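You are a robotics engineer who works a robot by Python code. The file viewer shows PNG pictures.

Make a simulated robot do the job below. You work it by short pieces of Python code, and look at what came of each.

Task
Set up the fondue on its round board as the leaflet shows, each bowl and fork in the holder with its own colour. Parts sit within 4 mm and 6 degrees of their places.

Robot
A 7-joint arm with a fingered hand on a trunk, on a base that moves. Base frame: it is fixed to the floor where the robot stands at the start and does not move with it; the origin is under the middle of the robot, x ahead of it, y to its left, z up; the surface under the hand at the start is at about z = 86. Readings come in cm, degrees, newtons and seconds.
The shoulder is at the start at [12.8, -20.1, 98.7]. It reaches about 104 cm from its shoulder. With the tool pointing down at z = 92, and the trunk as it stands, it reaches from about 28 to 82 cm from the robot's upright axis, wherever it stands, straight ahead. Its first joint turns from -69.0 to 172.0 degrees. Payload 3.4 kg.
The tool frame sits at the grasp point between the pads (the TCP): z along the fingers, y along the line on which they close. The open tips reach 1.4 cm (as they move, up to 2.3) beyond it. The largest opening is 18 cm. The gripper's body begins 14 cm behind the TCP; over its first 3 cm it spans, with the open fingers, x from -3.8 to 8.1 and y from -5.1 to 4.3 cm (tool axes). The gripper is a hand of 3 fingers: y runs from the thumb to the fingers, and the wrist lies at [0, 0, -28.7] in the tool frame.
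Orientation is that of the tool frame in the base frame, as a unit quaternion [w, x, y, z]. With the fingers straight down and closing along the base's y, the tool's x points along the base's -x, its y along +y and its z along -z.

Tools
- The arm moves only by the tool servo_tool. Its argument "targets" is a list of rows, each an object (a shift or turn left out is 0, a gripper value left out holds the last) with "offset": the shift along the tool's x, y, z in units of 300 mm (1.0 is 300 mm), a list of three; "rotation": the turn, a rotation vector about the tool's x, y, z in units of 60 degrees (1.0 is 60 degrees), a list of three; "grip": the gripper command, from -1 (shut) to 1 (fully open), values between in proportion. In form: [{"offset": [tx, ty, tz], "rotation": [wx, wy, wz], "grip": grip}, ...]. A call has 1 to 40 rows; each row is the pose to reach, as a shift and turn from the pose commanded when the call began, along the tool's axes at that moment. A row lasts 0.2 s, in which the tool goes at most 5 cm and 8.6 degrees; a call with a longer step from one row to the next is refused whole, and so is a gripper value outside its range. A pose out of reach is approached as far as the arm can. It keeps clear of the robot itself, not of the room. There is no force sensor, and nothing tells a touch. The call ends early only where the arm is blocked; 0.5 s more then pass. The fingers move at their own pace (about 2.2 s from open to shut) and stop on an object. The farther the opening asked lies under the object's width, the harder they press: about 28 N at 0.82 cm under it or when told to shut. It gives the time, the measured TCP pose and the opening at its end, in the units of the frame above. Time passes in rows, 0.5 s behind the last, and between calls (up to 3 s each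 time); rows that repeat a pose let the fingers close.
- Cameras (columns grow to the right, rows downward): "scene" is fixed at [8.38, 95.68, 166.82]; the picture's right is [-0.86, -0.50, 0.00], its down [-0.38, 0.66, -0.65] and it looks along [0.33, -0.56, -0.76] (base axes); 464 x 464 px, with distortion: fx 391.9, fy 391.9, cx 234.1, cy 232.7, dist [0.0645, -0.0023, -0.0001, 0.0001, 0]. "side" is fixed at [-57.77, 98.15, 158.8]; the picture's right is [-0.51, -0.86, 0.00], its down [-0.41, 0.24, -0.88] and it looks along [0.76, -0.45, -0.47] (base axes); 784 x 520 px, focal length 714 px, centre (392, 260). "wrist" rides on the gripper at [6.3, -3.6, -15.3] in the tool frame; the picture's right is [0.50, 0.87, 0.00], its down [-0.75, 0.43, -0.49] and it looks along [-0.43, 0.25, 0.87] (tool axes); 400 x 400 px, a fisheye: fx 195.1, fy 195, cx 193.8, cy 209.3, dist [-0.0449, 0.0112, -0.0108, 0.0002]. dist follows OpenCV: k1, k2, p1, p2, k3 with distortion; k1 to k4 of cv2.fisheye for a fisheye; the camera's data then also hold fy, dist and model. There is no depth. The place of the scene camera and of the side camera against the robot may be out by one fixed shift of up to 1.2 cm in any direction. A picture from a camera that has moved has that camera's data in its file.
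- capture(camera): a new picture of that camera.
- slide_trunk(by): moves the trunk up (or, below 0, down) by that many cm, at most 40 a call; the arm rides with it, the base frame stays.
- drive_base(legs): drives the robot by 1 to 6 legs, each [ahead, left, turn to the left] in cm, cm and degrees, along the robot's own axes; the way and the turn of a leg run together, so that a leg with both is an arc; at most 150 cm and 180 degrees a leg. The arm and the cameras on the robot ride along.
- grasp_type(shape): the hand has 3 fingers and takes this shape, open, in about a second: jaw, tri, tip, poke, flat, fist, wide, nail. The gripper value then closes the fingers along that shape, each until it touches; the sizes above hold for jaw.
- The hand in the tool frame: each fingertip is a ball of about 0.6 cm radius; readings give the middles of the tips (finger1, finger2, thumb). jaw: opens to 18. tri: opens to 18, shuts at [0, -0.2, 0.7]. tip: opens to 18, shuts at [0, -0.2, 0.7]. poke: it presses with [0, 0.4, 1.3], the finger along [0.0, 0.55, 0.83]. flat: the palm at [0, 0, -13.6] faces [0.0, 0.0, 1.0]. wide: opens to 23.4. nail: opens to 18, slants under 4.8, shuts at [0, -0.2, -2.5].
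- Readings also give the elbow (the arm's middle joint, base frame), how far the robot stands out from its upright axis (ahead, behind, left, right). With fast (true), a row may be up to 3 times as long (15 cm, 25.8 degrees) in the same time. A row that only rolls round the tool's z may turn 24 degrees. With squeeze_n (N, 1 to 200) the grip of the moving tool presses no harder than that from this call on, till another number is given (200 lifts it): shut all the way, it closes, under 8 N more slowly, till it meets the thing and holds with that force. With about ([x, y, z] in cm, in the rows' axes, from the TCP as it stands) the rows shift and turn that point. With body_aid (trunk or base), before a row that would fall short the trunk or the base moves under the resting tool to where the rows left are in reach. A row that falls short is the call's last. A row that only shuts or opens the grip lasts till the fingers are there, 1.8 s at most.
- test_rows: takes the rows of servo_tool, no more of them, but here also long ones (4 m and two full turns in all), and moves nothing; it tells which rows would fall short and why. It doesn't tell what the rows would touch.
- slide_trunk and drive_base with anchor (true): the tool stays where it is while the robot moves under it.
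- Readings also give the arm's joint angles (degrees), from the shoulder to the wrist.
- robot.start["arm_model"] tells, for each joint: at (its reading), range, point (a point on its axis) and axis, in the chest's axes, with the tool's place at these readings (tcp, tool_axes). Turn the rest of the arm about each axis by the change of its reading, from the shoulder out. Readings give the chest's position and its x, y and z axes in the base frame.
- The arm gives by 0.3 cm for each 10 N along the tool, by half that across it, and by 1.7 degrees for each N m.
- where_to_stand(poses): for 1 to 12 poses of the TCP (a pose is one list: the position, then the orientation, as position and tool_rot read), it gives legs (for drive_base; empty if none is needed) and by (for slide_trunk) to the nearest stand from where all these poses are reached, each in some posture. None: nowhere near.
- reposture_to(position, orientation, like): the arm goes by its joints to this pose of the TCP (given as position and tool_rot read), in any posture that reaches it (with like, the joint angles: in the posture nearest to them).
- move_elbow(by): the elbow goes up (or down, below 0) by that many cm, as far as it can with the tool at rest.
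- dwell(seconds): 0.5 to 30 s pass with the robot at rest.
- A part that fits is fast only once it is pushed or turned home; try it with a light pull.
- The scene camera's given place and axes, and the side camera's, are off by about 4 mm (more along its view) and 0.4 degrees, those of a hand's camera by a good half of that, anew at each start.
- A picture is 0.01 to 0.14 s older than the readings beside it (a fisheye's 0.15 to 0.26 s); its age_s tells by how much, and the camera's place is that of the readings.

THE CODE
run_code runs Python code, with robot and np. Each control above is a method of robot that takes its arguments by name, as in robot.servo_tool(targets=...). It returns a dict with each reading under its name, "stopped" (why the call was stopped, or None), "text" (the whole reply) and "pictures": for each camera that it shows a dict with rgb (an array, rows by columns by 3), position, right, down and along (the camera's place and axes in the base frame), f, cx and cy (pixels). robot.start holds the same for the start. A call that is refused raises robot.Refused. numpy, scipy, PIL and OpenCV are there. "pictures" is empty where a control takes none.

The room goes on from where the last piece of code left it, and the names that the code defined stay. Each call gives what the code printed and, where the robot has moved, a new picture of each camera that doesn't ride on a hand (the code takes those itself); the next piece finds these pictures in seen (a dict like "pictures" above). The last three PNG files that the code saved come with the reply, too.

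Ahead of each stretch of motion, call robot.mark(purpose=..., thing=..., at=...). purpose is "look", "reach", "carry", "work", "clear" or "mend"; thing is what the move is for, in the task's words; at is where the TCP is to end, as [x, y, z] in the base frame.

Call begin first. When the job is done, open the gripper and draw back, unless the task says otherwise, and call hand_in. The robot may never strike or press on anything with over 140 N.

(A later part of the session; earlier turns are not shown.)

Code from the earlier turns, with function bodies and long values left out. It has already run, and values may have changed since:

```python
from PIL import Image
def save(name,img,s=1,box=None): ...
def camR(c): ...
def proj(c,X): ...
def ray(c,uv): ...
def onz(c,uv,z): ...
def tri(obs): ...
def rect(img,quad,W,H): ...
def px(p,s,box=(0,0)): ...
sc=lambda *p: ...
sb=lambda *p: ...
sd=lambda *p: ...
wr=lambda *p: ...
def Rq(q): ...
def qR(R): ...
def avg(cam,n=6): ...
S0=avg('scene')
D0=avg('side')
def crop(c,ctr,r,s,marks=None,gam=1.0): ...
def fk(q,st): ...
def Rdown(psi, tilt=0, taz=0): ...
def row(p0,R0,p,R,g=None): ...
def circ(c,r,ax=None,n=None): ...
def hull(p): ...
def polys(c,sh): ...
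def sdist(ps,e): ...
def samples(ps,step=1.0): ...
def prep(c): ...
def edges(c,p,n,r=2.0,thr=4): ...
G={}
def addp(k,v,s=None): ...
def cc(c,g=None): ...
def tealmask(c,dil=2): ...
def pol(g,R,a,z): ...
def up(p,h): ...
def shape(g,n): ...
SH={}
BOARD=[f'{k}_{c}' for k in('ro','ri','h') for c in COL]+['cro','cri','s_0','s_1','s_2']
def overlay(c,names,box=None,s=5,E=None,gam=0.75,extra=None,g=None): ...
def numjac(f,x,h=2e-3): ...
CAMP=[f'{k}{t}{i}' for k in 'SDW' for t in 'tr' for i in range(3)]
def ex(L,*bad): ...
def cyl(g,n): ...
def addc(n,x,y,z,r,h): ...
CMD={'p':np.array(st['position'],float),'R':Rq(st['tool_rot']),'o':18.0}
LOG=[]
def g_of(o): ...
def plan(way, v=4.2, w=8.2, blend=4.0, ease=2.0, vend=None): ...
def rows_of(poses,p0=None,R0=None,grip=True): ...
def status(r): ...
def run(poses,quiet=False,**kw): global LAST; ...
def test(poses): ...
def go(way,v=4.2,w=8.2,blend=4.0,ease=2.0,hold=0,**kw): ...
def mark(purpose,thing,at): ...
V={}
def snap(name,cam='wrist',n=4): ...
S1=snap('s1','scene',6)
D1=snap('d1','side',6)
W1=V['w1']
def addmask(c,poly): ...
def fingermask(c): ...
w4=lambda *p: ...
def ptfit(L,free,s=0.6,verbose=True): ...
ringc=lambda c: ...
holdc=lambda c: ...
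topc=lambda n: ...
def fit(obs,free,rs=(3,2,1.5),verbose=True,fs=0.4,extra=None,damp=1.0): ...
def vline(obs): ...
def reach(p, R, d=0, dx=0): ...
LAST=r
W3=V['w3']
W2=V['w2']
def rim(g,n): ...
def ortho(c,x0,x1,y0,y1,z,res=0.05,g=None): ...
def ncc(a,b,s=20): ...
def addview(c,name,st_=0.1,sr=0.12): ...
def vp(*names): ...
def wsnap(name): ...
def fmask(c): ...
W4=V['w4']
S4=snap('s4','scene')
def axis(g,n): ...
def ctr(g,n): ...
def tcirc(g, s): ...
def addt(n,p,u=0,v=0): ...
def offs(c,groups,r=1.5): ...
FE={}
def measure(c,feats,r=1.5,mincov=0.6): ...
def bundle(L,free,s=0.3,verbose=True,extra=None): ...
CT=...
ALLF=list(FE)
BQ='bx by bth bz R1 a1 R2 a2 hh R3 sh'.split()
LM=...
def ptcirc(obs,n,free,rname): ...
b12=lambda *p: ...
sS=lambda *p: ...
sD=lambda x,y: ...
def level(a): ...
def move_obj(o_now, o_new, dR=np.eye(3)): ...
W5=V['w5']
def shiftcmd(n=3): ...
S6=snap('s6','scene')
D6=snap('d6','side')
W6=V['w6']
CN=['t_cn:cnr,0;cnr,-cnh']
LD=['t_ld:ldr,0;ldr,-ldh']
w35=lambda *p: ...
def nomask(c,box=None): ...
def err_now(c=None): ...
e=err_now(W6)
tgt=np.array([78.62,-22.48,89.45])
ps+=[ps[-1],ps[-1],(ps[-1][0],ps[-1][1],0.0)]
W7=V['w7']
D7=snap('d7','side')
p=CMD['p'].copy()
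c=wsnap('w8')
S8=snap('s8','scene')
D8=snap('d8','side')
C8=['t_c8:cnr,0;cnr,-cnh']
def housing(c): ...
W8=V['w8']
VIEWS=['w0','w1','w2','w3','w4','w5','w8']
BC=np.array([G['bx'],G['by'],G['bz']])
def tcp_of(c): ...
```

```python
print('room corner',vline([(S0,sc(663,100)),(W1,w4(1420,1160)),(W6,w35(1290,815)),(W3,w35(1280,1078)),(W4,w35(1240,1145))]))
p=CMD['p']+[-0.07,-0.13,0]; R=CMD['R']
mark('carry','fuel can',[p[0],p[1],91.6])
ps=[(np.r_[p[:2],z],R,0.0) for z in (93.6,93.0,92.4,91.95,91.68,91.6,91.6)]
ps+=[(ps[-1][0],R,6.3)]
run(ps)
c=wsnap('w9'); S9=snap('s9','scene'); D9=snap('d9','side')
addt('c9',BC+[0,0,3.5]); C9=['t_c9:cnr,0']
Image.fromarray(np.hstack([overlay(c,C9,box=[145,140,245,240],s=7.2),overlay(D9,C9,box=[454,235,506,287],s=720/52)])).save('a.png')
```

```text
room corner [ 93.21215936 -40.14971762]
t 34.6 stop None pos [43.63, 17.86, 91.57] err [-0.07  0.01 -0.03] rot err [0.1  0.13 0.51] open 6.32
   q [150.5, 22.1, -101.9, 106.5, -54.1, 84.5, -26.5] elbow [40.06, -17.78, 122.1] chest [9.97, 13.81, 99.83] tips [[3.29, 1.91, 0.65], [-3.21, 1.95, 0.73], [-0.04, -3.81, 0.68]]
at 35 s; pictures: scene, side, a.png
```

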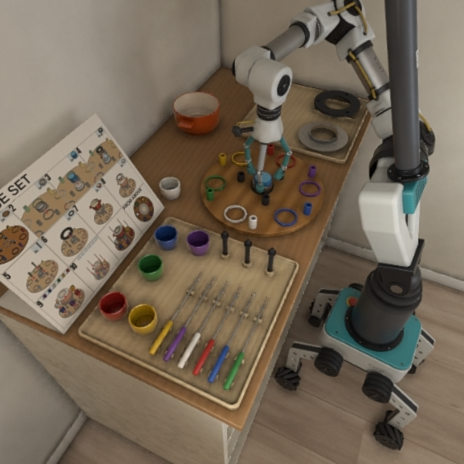

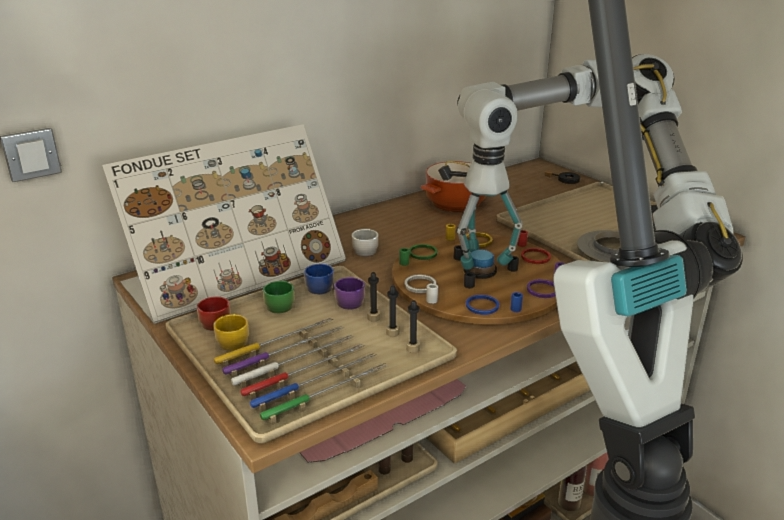

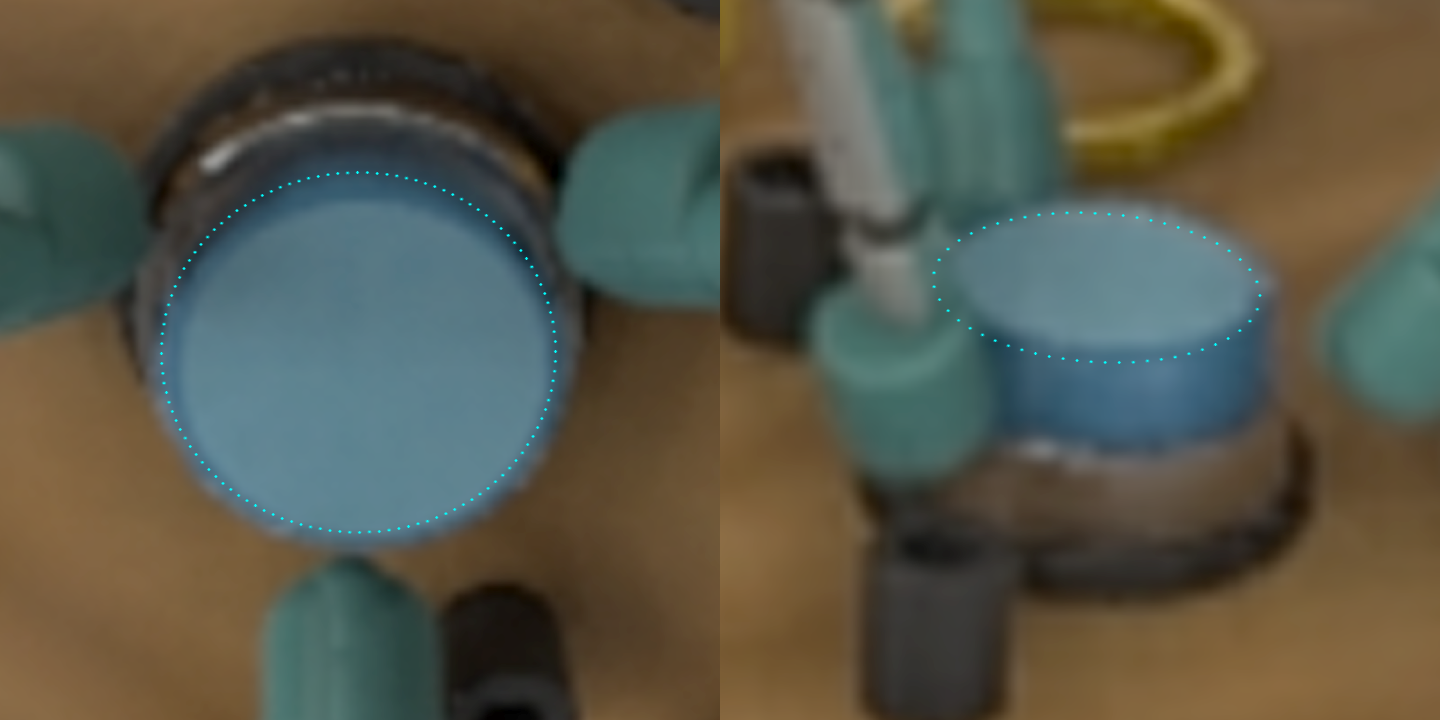

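```python
lid=np.array([75.48,-35.73,86.45]); RL=Rdown(-15,6,90)
p=CMD['p'].copy()
w1=plan([(p+[0,0,6],None,6.8),(lid+[-3,4.5,10],RL,8.0),(lid+[-0.2,1.2,5.5],RL,8.0)],blend=4)
assert test(w1)
mark('reach','burner lid',lid+[0,0,1.5])
run(w1)
c=wsnap('w10'); S10=snap('s10','scene'); D10=snap('d10','side')
Image.fromarray(overlay(c,LD,box=[0,0,400,380],s=3.5)).save('a.png')
save('b.png',D10['rgb'],5,(490,10,700,220))
def wall_d(P): 
    P=np.atleast_2d(P); n=np.array([-np.sin(np.radians(5.2)),np.cos(np.radians(5.2))]); return (P[:,:2]-[75.9,-42.85])@n
def armpts(s_):
    p,Rt,J,A=fk(s_['joint angles'],s_); Wc=np.array(s_['position'])+Rq(s_['tool_rot'])@[0,0,-28.7]
    return np.vstack([circ(Wc-A[5]*7.5,4.2,A[5],24),circ(Wc+A[5]*3.8,4.2,A[5],24)]),J,A
P_,J,A=armpts(LAST); print('axis6',A[5].round(2),'housing to wall',wall_d(P_).min(),'elbow',wall_d(LAST['elbow']))
```

```text
t 39.0 stop None pos [75.39, -34.45, 91.79] err [ 0.11  0.08 -0.16] rot err [-0.    0.11  0.26] open 7.91
   q [139.2, 39.1, -116.6, 31.3, -78.2, 102.6, -87.3] elbow [40.11, -27.82, 112.31] chest [10.23, 13.4, 99.27] tips [[3.97, 2.28, 0.69], [-4.05, 2.31, 0.67], [0.02, -4.56, 0.68]]
axis6 [ 0.21  0.97 -0.1 ] housing to wall 2.966098993626907 elbow [18.21188256]
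at 39 s; pictures: scene, side, a.png, b.png
```

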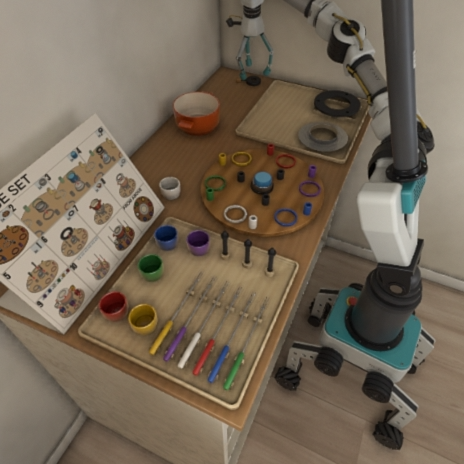

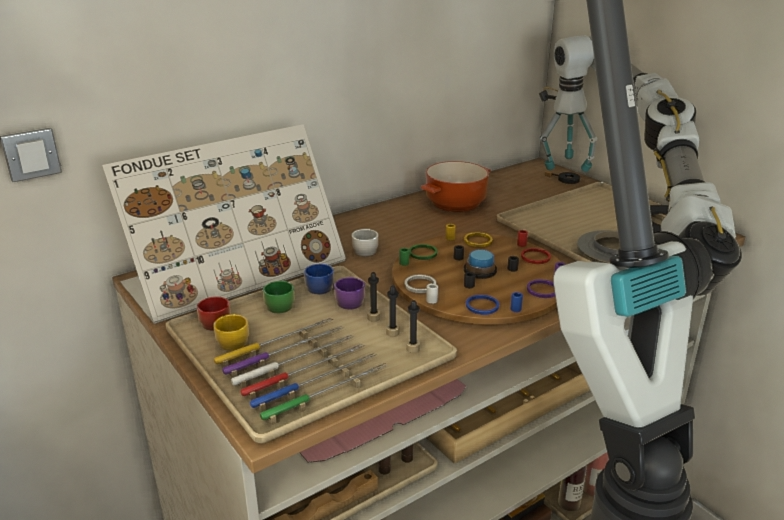

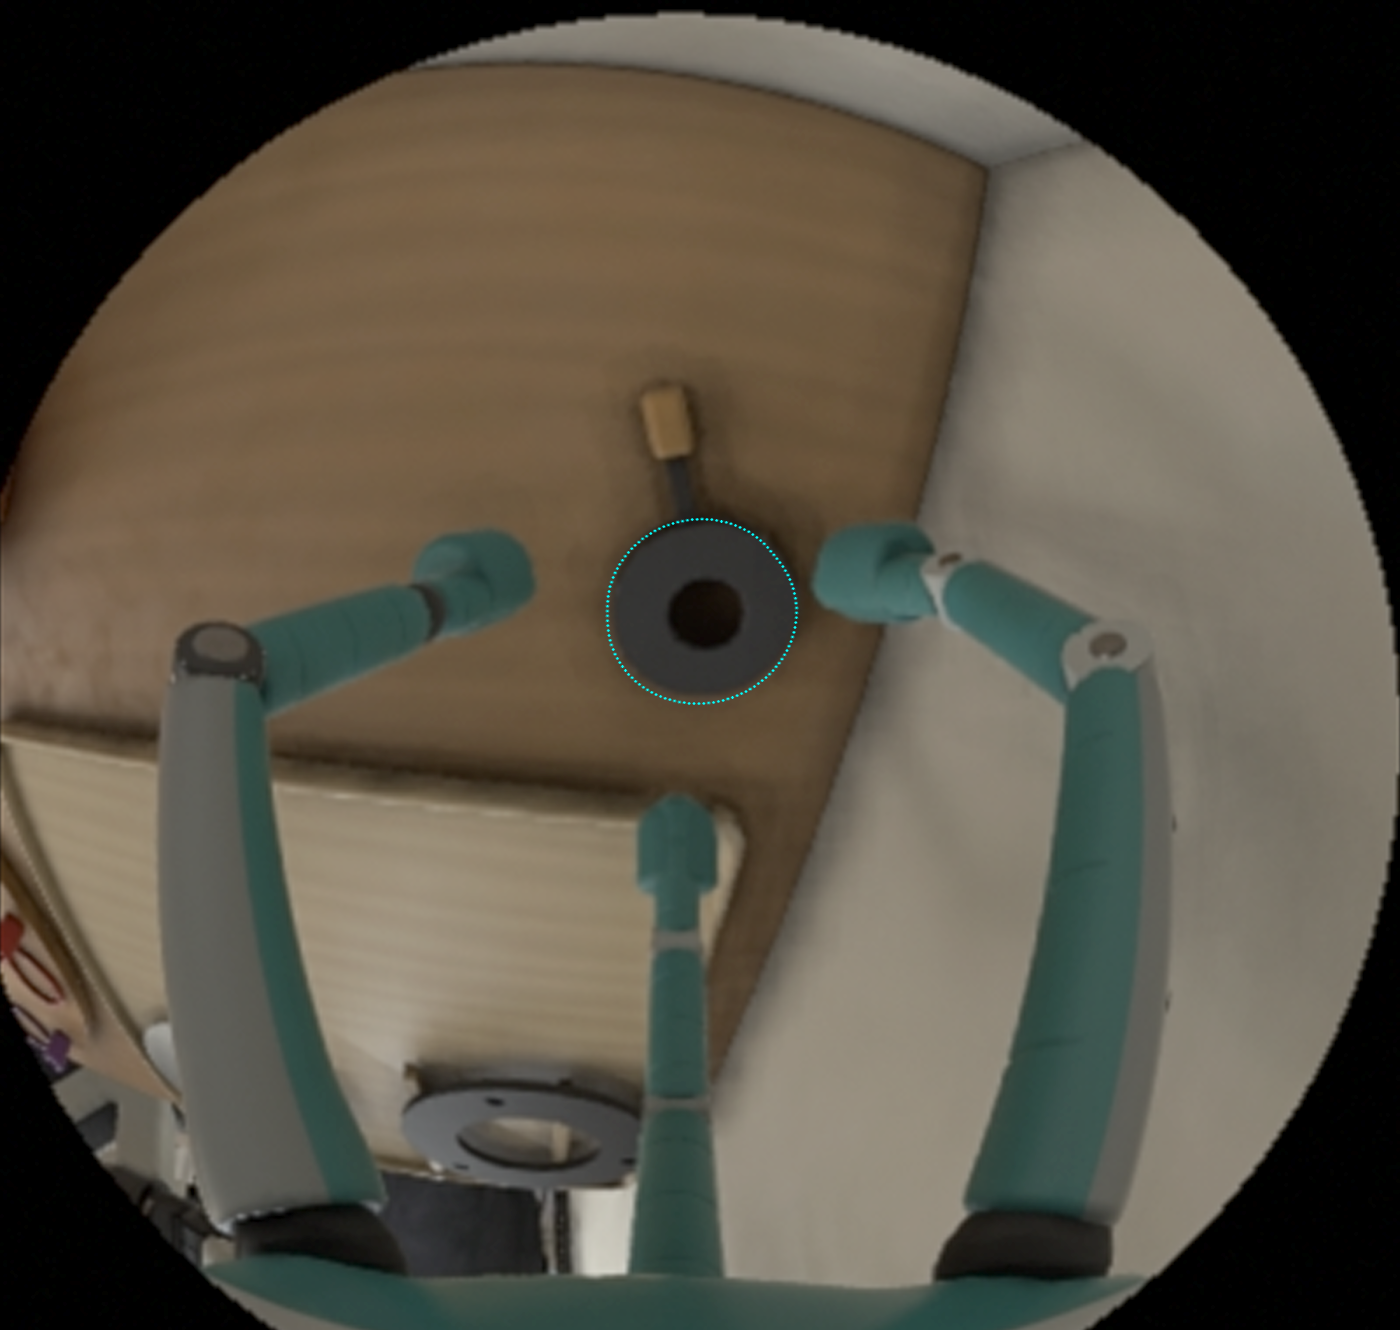

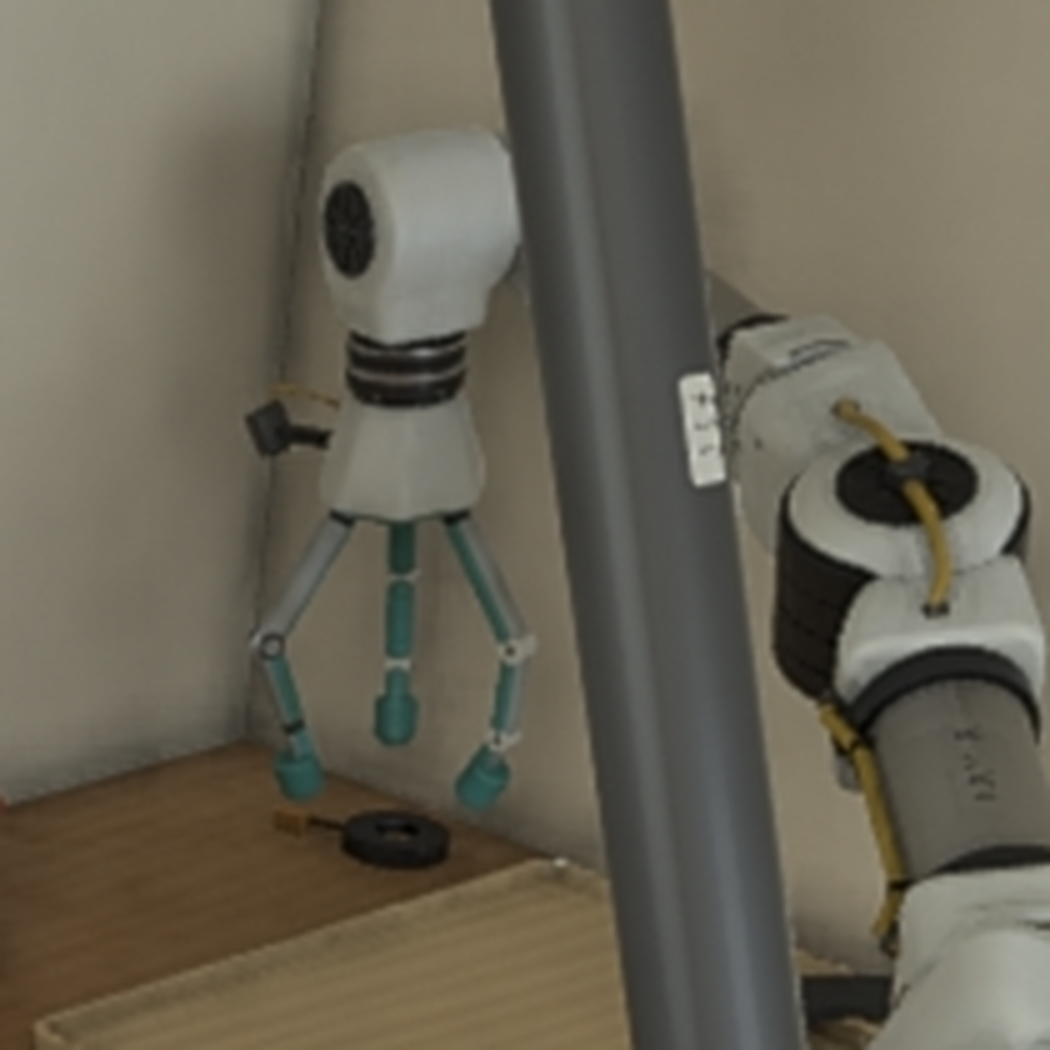

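```python
W10=V['w10']; W9=V['w9']
print(tri([(cc(W10),w35(986,170)),(cc(W3),w35(1243,1003)),(cc(W4),w35(1212,1080)),(cc(D10),px((248,738),5,(490,10))),(cc(S0),sc(665,201))]))
G.update(ldx=75.6,ldy=-35.75,ldz=87.6,ldr=2.85)
LI=['t_ld:ldi,0']
E=fit([(S6,LD),(D6,LD),(D1,LD),(W1,LD),(W2,LD),(W6,LD+LI),(W7,LD+LI),(W10,LD+LI)],['ldx','ldy','ldz','ldr','ldh','ldi']+vp('w6','w7','w10'),rs=(2,1.5,1.2,1))
for nm,A_,B_,bx in (('w6-10',W6,W10,(84,89,-30,-24)),('w7-10',W7,W10,(84,89,-30,-24)),('w6-10',W6,W10,(69,73,-30,-24)),('w6-7',W6,W7,(84,89,-28,-16)),('w6-2',W6,W2,(68,74,-16,-8)),('w6-3',W6,W3,(68,74,-16,-8))):
    zs=np.arange(85,88,0.05); v=[ncc(ortho(A_,*bx,z),ortho(B_,*bx,z),12) for z in zs]; print(nm,zs[np.argmax(v)].round(2),round(max(v),2))
Image.fromarray(np.hstack([overlay(W10,LD+LI,box=[160,100,240,210],s=8,gam=0.55),overlay(W7,LD+LI,box=[205,215,285,325],s=8,gam=0.55)])).save('a.png')
Image.fromarray(np.hstack([ortho(c,70,85,-43,-28,87.4,0.03) for c in (W6,W7,W10)])).save('b.png')
```

```text
(array([ 93.25271217, -40.32777193,  86.82894349]), [array([-1.1, -0.4]), array([-0.3,  0.8]), array([-1.2, -0.7]), array([-0.8, -0.5]), array([-0.4, -1.2])])
ldx 75.51±0.04; ldy -35.83±0.05; ldz 87.79±0.05; ldr 2.86±0.02; ldh 1.20±0.04; ldi 1.16±0.01; w6t0 0.09±0.06; w6t1 -0.05±0.07; w6t2 -0.01±0.07; w6r0 -0.01±0.09; w6r1 -0.07±0.09; w6r2 0.01±0.10; w7t0 0.03±0.06; w7t1 0.03±0.07; w7t2 -0.03±0.06; w7r0 -0.03±0.09; w7r1 0.00±0.09; w7r2 0.01±0.10; w10t0 -0.10±0.06; w10t1 -0.04±0.06; w10t2 0.08±0.07; w10r0 0.07±0.09; w10r1 -0.01±0.09; w10r2 -0.00±0.10
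med px [0.14, 0.2, 0.22, 0.44, 0.15, 0.14, 0.12, 0.2]
w6-10 85.4 0.15
w7-10 86.2 0.13
w6-10 87.95 0.32
w6-7 85.0 0.25
w6-2 86.4 0.13
w6-3 86.45 0.1
at 39 s; pictures: a.png, b.png
```

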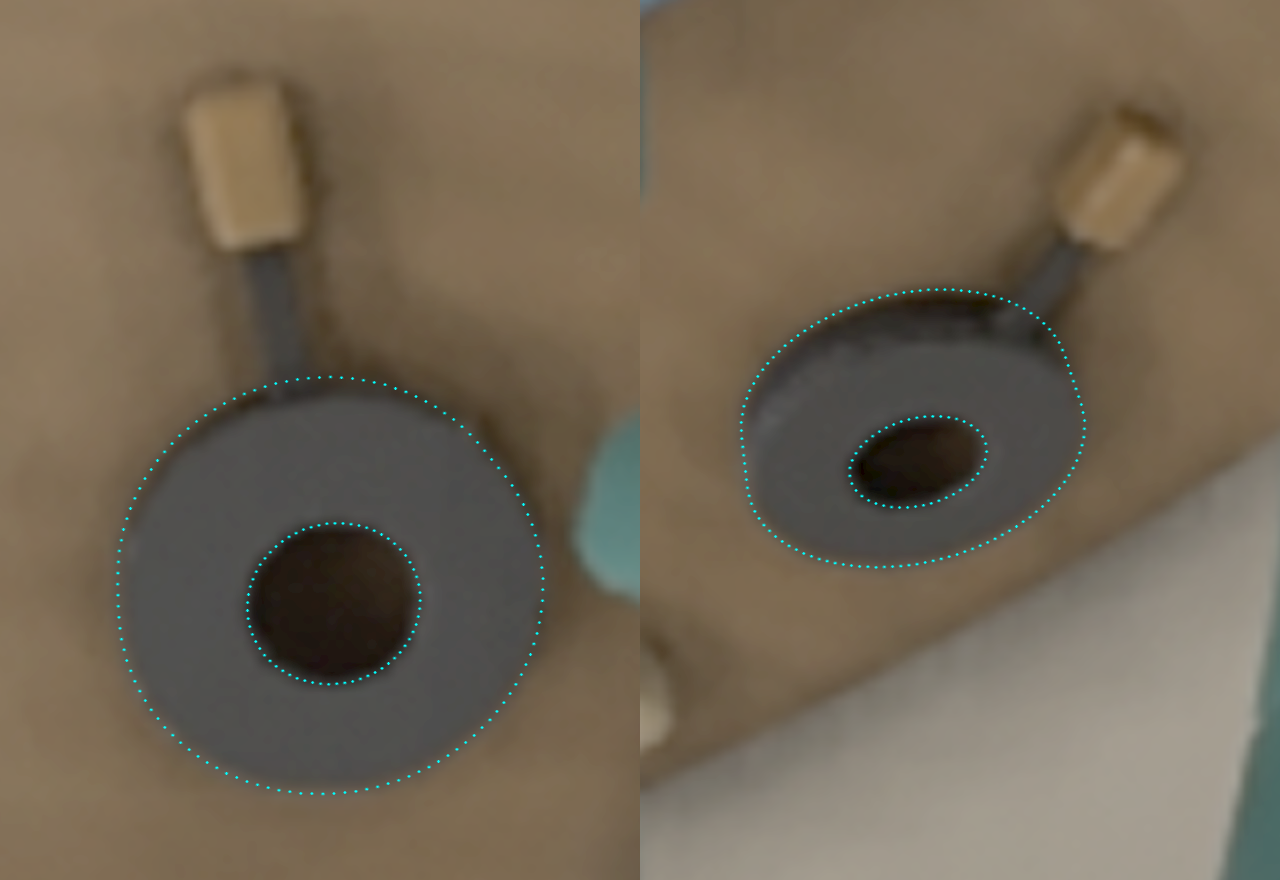

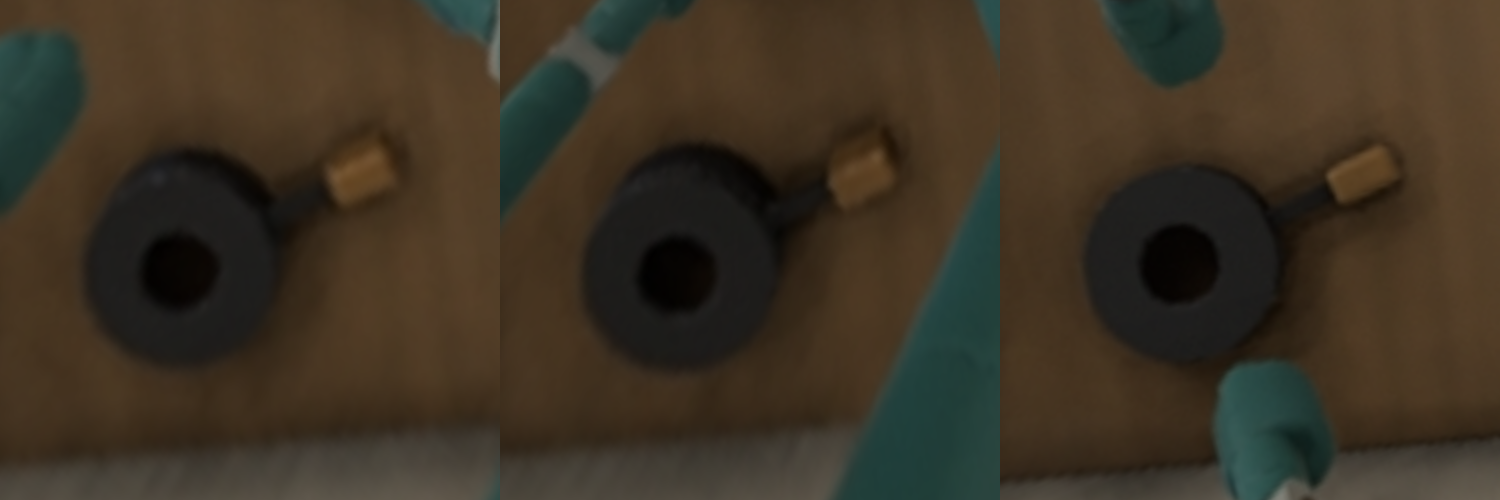

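```python
print(LAST['text'])
for l in LOG: 
    Wc=np.array(l['position'])+Rq(l['tool_rot'])@[0,0,-28.7]; p,Rt,J,A=fk(l['joint angles'],l); x,y,h=l['robot x, y, heading']
    print(np.round(Wc,1),A[5].round(2),'ahead',round(x+l['stands out'][0],1),'left',round(y+l['stands out'][2],1),'right',round(y-l['stands out'][3],1),'elbow',l['elbow'])
s_=robot.start; p,Rt,J,A=fk(s_['joint angles'],s_); Wc=np.array(s_['position'])+[0,0,28.7]
pts_=np.vstack([circ(Wc+A[5]*d,r,A[5],24) for d,r in ((-8.5,2.4),(-7.5,3.8))]+[Wc+A[5]*d for d in range(-10,5,1)])
Image.fromarray(np.hstack([crop(S0,proj(cc(S0),Wc)[0],70,5,proj(cc(S0),pts_)),crop(D0,proj(cc(D0),Wc)[0],70,5,proj(cc(D0),pts_))])).save('a.png')
```

```text
time_s: 39.0
position: [75.39, -34.45, 91.79]
tool_rot: [0.052, 0.99, -0.128, 0.006]
opening: 7.91
shape: jaw
fingertips: [[3.97, 2.28, 0.69], [-4.05, 2.31, 0.67], [0.02, -4.56, 0.68]]
joint angles: [139.2, 39.1, -116.6, 31.3, -78.2, 102.6, -87.3]
elbow: [40.11, -27.82, 112.31]
joints allow a turn about the tool's z of: [260.0, -80.0]
trunk travel left (down, up): [-10.1, 44.1]
robot x, y, heading: [-1.09, 14.06, 0.1]
stands out: [86.1, 26.1, 25.7, 56.9]
chest position: [10.23, 13.4, 99.27]
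chest axes: [[0.9295, 0.0031, -0.3687], [-0.0012, 1.0, 0.0053], [0.3687, -0.0045, 0.9295]]
[ 60.3 -10.  127.6] [-0.73  0.68 -0.  ] ahead 70.7 left 24.0 right -46.5 elbow [39.14, -37.88, 120.84]
[ 59.   -8.8 118. ] [-0.64  0.77 -0.  ] ahead 68.2 left 39.8 right -42.5 elbow [33.79, -33.73, 114.39]
[ 46.6  16.1 122. ] [-0.96  0.29 -0.  ] ahead 57.8 left 39.8 right -26.2 elbow [39.94, -18.72, 121.58]
[ 48.1  12.9 118.6] [-0.95  0.3   0.09] ahead 59.5 left 39.8 right -29.2 elbow [40.78, -21.91, 118.47]
[ 48.1  12.9 118.6] [-0.95  0.3   0.09] ahead 59.5 left 39.8 right -29.3 elbow [40.78, -21.91, 118.47]
[ 78.2 -22.  124.8] [ 0.12  0.99 -0.  ] ahead 86.4 left 39.8 right -32.9 elbow [43.65, -21.28, 113.86]
[ 78.7 -22.5 118. ] [0.04 1.   0.  ] ahead 86.4 left 39.8 right -34.7 elbow [43.24, -24.13, 111.15]
[ 43.9  18.1 122.6] [-0.98  0.21 -0.  ] ahead 54.9 left 39.8 right -24.4 elbow [39.6, -17.46, 122.63]
[ 43.7  17.8 120.3] [-0.98  0.19 -0.  ] ahead 54.8 left 39.8 right -24.6 elbow [40.06, -17.78, 122.1]
[ 75.4 -31.4 120.3] [ 0.21  0.97 -0.1 ] ahead 85.0 left 39.8 right -42.8 elbow [40.11, -27.82, 112.31]
at 39 s; pictures: a.png
```

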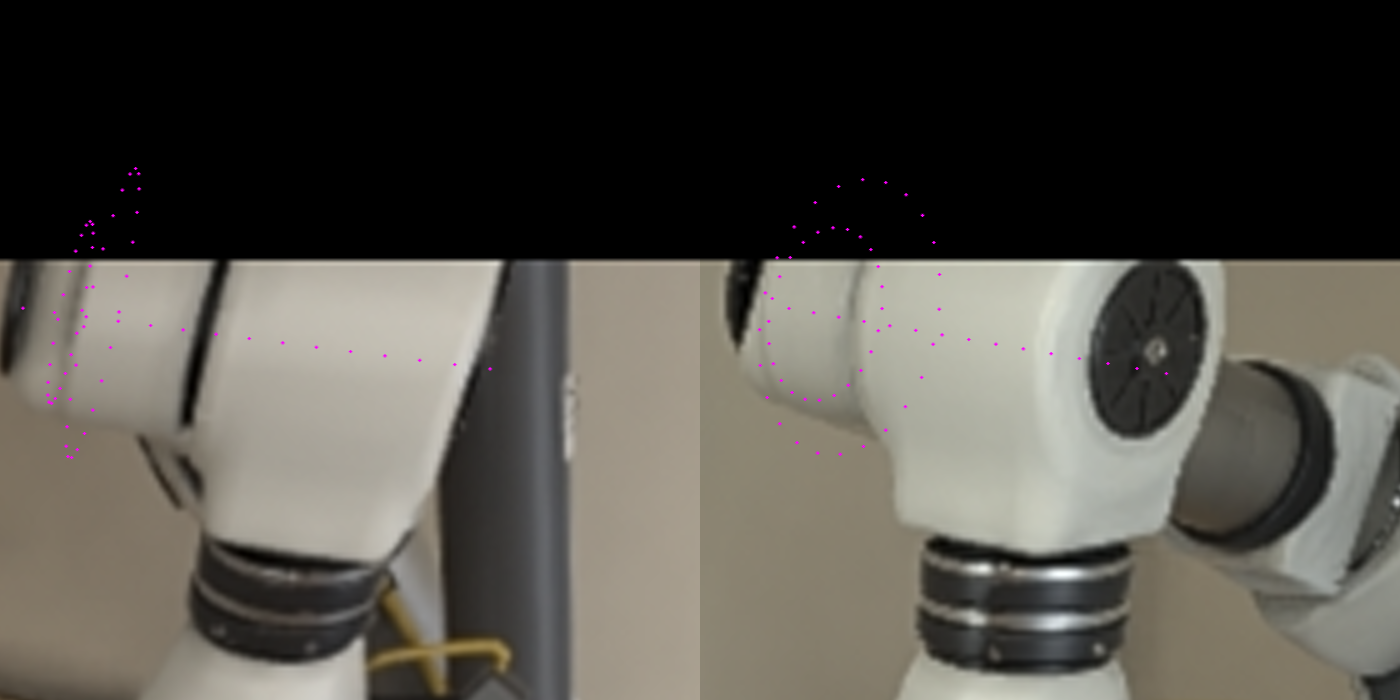

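```python
def lidframe(g,n):
    a=axis(g,n); t=np.radians(g[n+'ang']); x=np.array([np.cos(t),np.sin(t),0]); x=x-a*(x@a); x/=np.linalg.norm(x); return np.array([x,np.cross(a,x),a]).T
def knob(g,n):
    P_=np.array([[x,y,z] for x in (g['k0'],g['k1']) for y in (-g['kw'],g['kw']) for z in (g['kb'],g['kt'])]); return ('hull',[ctr(g,n)+P_@lidframe(g,n).T])
SH['knob']=knob
for k,v in dict(k0=5.0,k1=7.0,kw=0.6,kb=-0.7,kt=0.4,ldang=25.8).items(): addp(k,v)
E=fit([(c,['knob_ld']) for c in (W10,W7,W6,W3,D6,S6)],['k0','k1','kw','kb','kt','ldang'],rs=(2,1.5,1.2,1))
Image.fromarray(np.hstack([crop(c,proj(cc(c),ctr(G,'ld')+lidframe(G,'ld')@[6,0,0])[0],r,200/r,proj(cc(c),knob(G,'ld')[1][0]),0.6) for c,r in ((W10,20),(W7,20),(W3,10),(D6,8))])).save('a.png')
```

```text
k0 5.07±0.04; k1 6.92±0.03; kw 0.56±0.02; kb -0.20±0.05; kt 0.31±0.07; ldang 26.25±0.19
med px [0.22, 0.14, 0.42, 9.0, 0.25, 0.5]
at 39 s; pictures: a.png
```

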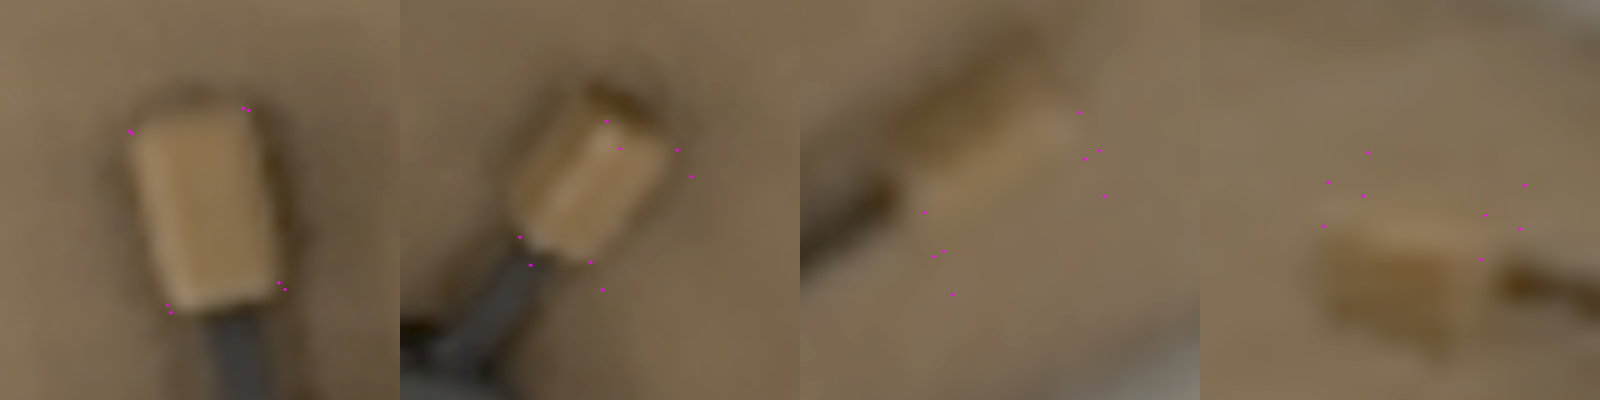

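```python
G.update(kt=-0.08,kb=-1.2)
def wall_d(P): 
    P=np.atleast_2d(P); n=np.array([-np.sin(np.radians(5.2)),np.cos(np.radians(5.2))]); return (P[:,:2]-[75.9,-42.3])@n
kc=ctr(G,'ld')+lidframe(G,'ld')@[6.0,0,0]; kc[2]=87.3
RK=Rdown(26.2-180,7.5,116.2)
tcpK=kc+RK@[0,0.32,-0.7]; print(kc,tcpK,wall_d(tcpK+RK@[0,0,-28.7]))
w1=plan([(np.array([78.0,-31.5,91.8]),Rdown(-85,7.5,108),5.0),(tcpK+[0,0,2.6],RK,3.3)],blend=2,w=8.4,ease=1)
print(len(w1),min(wall_d(p+R@[0,0,-28.7])[0] for p,R,o in w1),min(wall_d(p+R@[7.6,-4.4,-15.3])[0] for p,R,o in w1))
assert test(w1+[(tcpK,RK,3.3)])
mark('reach','burner lid',tcpK)
run(w1)
c=wsnap('w11'); print(LAST['stands out'])
tp=np.array([[1.9,1.1,0.7],[-1.9,1.1,0.7],[0,-2.2,0.7]])@RK.T+tcpK; print(tp)
Image.fromarray(overlay(c,LD+LI+['knob_ld'],box=[110,70,270,250],s=7,gam=0.6,extra=tp)).save('a.png')
```

```text
[ 80.88992098 -33.17980025  87.3       ] [ 80.70950814 -32.81315294  87.95224302] [12.50919209]
18 10.894232097829546 2.9416911140606916
t 43.5 stop None pos [80.92, -32.82, 90.48] err [ 0.21 -0.01 -0.07] rot err [-0.08  0.21  0.19] open 3.24
   q [131.4, 26.2, -114.8, 7.5, -77.8, 100.2, 42.4] elbow [45.66, -20.64, 109.77] chest [10.26, 13.45, 99.26] tips [[2.0, 1.2, 0.73], [-1.98, 1.09, 0.71], [0.07, -2.24, 0.86]]
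[86.6, 26.2, 25.7, 54.8]
[[ 78.56355532 -32.75545464  87.11465281]
 [ 81.97313712 -31.0777324   87.11465281]
 [ 81.71285096 -34.85221478  87.54538924]]
at 43 s; pictures: scene, side, a.png
```

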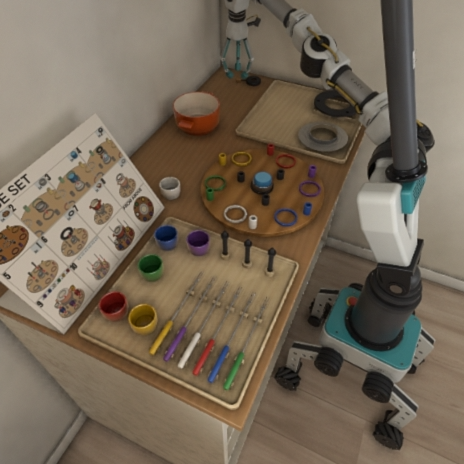

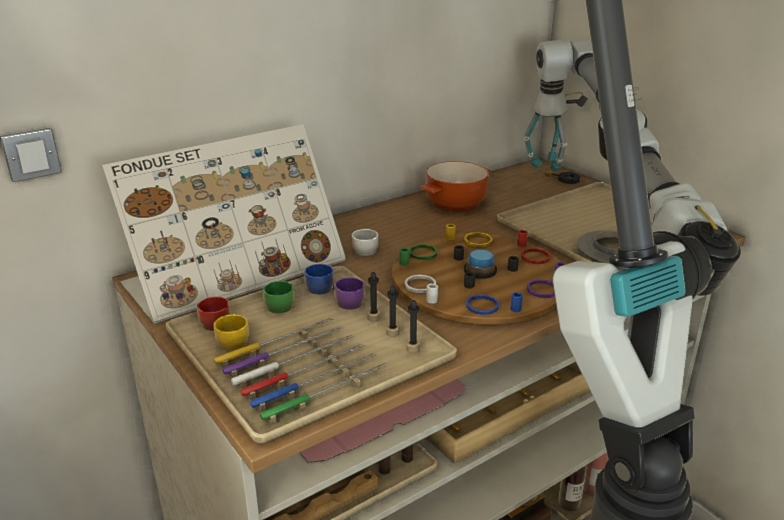

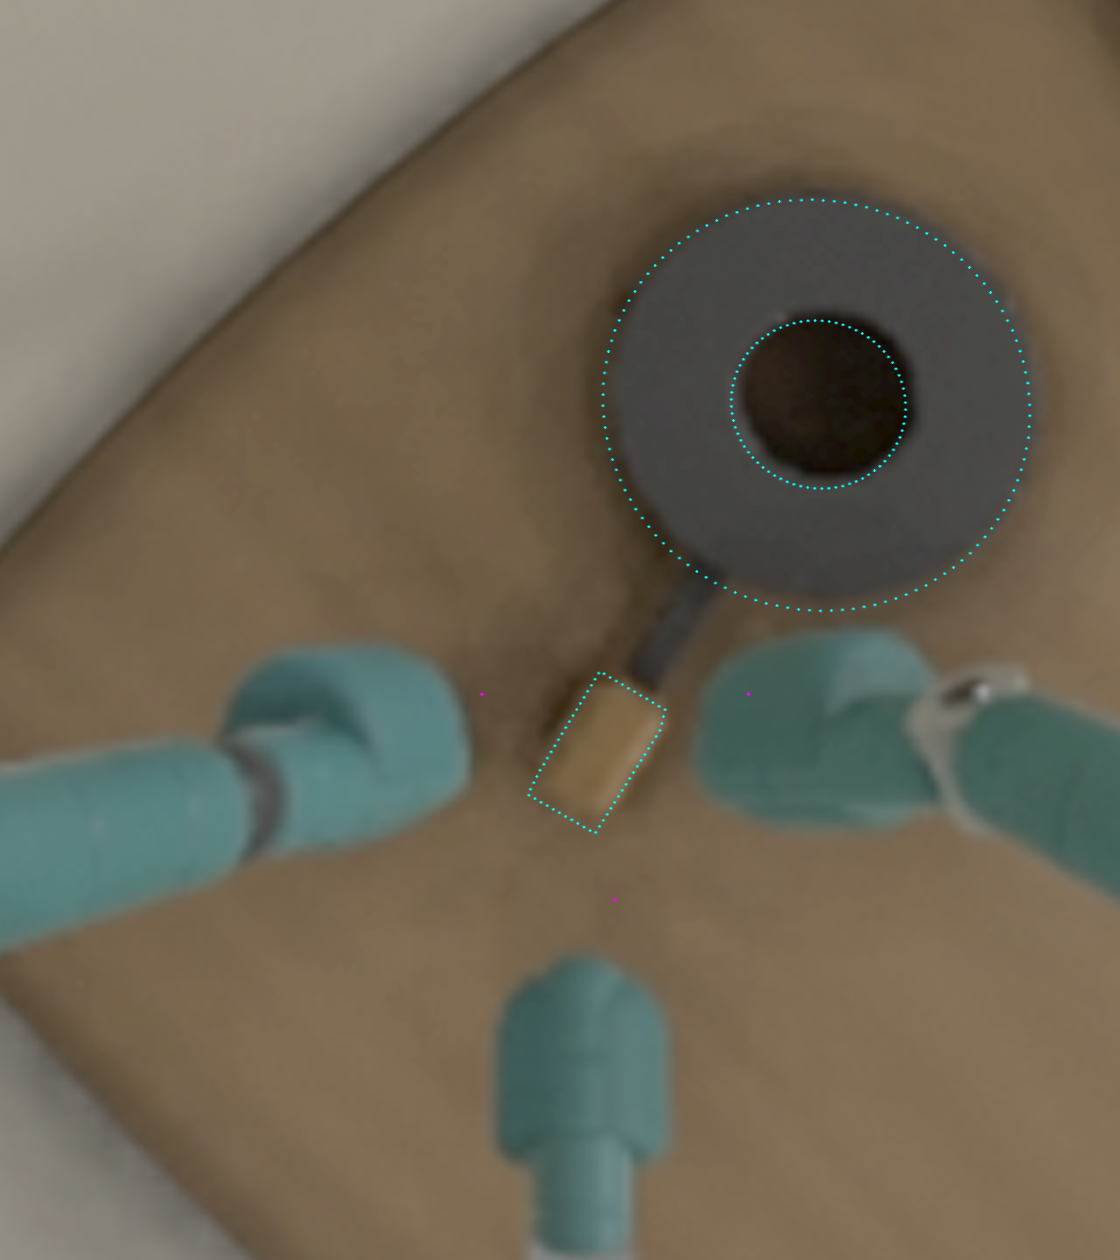

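```python
W11=V['w11']
FE['lidh']=(LI,lambda g:ctr(g,'ld')); FE['lido']=(LD,lambda g:ctr(g,'ld')-[0,0,0.6])
for c in (W6,W7,W10,W11): LM[c['id']]=measure(c,['lidh','lido'],2.5)
LM['l1']=measure(W1,['lido'])+measure(W2,['lido'])+measure(D1,['lido'])+measure(S1,['lido'])
VIEWS+=['w6','w7','w10','w11']
bundle(sum(LM.values(),[]),CAMP+vp(*VIEWS)+BQ+['ldx','ldy','ldz'],verbose=False)
print({k:round(G[k],2) for k in CAMP[12:]+vp('w10','w11')+['bx','by','bz','ldx','ldy','ldz']})
BC=np.array([G['bx'],G['by'],G['bz']])
e=tcp_of(W11)[0]-CMD['p']; print('err',e)
kc=ctr(G,'ld')+lidframe(G,'ld')@[6.0,0,0]; kc[2]=G['ldz']-0.52
print(kc,onz(cc(W11),px((600,748),7,(110,70)),G['ldz']-0.1))
```

```text
{'Wt0': np.float64(0.14), 'Wt1': np.float64(0.22), 'Wt2': np.float64(0.11), 'Wr0': np.float64(0.31), 'Wr1': np.float64(0.09), 'Wr2': np.float64(-0.2), 'w10t0': np.float64(-0.12), 'w10t1': np.float64(-0.02), 'w10t2': np.float64(0.04), 'w10r0': np.float64(0.06), 'w10r1': np.float64(0.0), 'w10r2': np.float64(-0.0), 'w11t0': np.float64(0.05), 'w11t1': np.float64(0.01), 'w11t2': np.float64(-0.0), 'w11r0': np.float64(0.01), 'w11r1': np.float64(0.01), 'w11r2': np.float64(0.0), 'bx': np.float64(43.81), 'by': np.float64(17.82), 'bz': np.float64(88.0), 'ldx': np.float64(75.44), 'ldy': np.float64(-35.8), 'ldz': np.float64(87.84)}
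err [ 0.33234961  0.04246768 -0.03312398]
[ 80.82318557 -33.14522613  87.316727  ] [[ 80.77700669 -33.23555023  87.736727  ]]
at 43 s; pictures: none, as the robot has not moved
```

```python
e=np.array([0.28,0.03,-0.05]); kc=np.array([80.8,-33.2,87.27]); tcpK=kc+RK@[0,0.32,-0.7]
mark('reach','burner lid',tcpK)
p0=CMD['p'].copy(); p1=tcpK-e
ps=[(p0+(p1-p0)*np.array([min(1,2*f),min(1,2*f),f]),RK,3.3) for f in (0.15,0.45,0.72,0.9,0.98,1,1)]+[(p1,RK,0.0)]
run(ps,squeeze_n=6)
c=wsnap('w12')
Image.fromarray(overlay(c,LD+LI+['knob_ld'],box=[110,70,270,250],s=7,gam=0.6)).save('a.png')
```

```text
t 47.1 stop None pos [80.58, -32.87, 87.83] err [ 0.24 -0.01 -0.14] rot err [-0.11  0.31  0.07] open 1.34
   q [132.2, 32.7, -114.2, 21.2, -78.3, 96.8, 49.4] elbow [43.65, -24.5, 109.66] chest [10.24, 13.43, 99.26] tips [[0.95, 0.68, 0.72], [-1.0, 0.5, 0.67], [-0.01, -1.27, 0.71]]
at 47 s; pictures: scene, side, a.png
```

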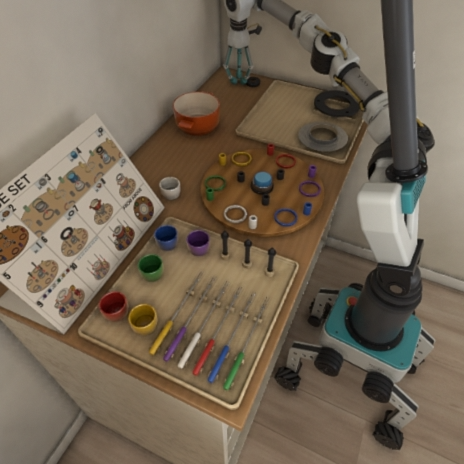

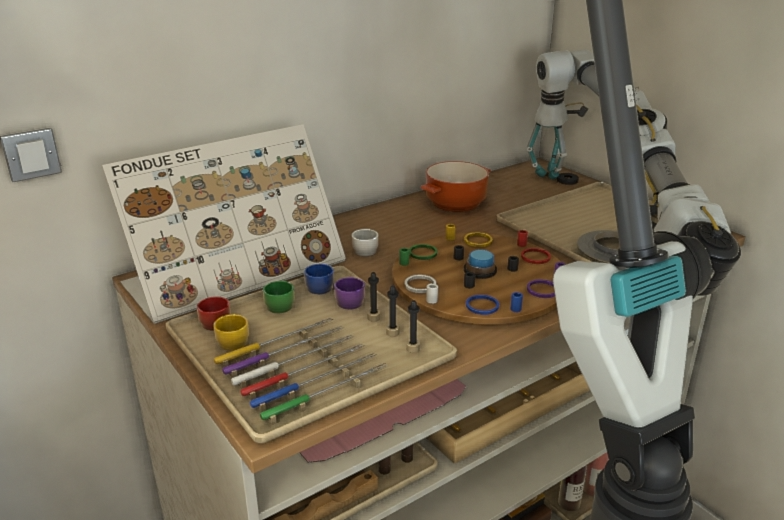

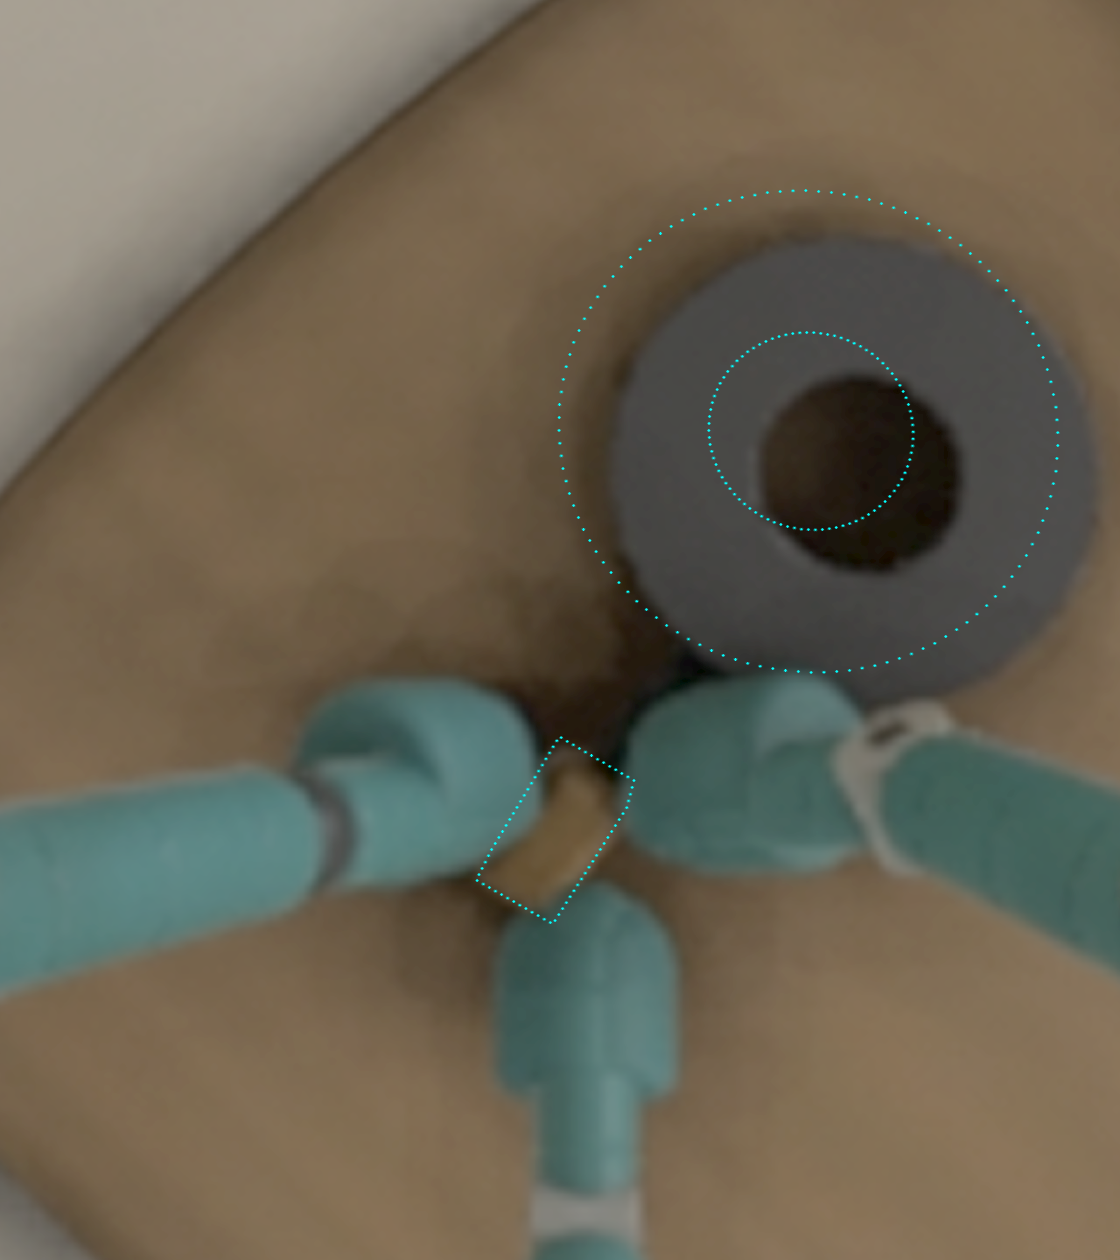

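```python
W12=V['w12']
mark('carry','burner lid',BC+[-6,-0.5,4.5])
p=CMD['p'].copy()
go([(p+[-2.0,7.0,1.2],None,None)],v=2.2,ease=1.5)
c=wsnap('w13'); S13=snap('s13','scene'); D13=snap('d13','side')
Image.fromarray(np.hstack([crop(W12,[205,165],65,5.4,None,0.6),crop(c,[205,165],65,5.4,None,0.6)])).save('a.png')
Image.fromarray(np.hstack([crop(S13,proj(cc(S13),[76,-27,88])[0],20,18,None,0.6),crop(D13,proj(cc(D13),[76,-27,88])[0],26,720/52,None,0.6)])).save('b.png')
```

```text
t 49.3 stop None pos [78.41, -25.88, 89.03] err [ 0.07 -0.02 -0.14] rot err [-0.11  0.31  0.07] open 0.0
   q [139.3, 36.1, -120.2, 41.6, -73.0, 95.2, 64.3] elbow [41.6, -26.33, 112.78] chest [10.26, 13.56, 99.22] tips [[0.45, 0.31, 0.77], [-0.52, 0.32, 0.65], [0.01, -0.39, 0.72]]
at 49 s; pictures: scene, side, a.png, b.png
```

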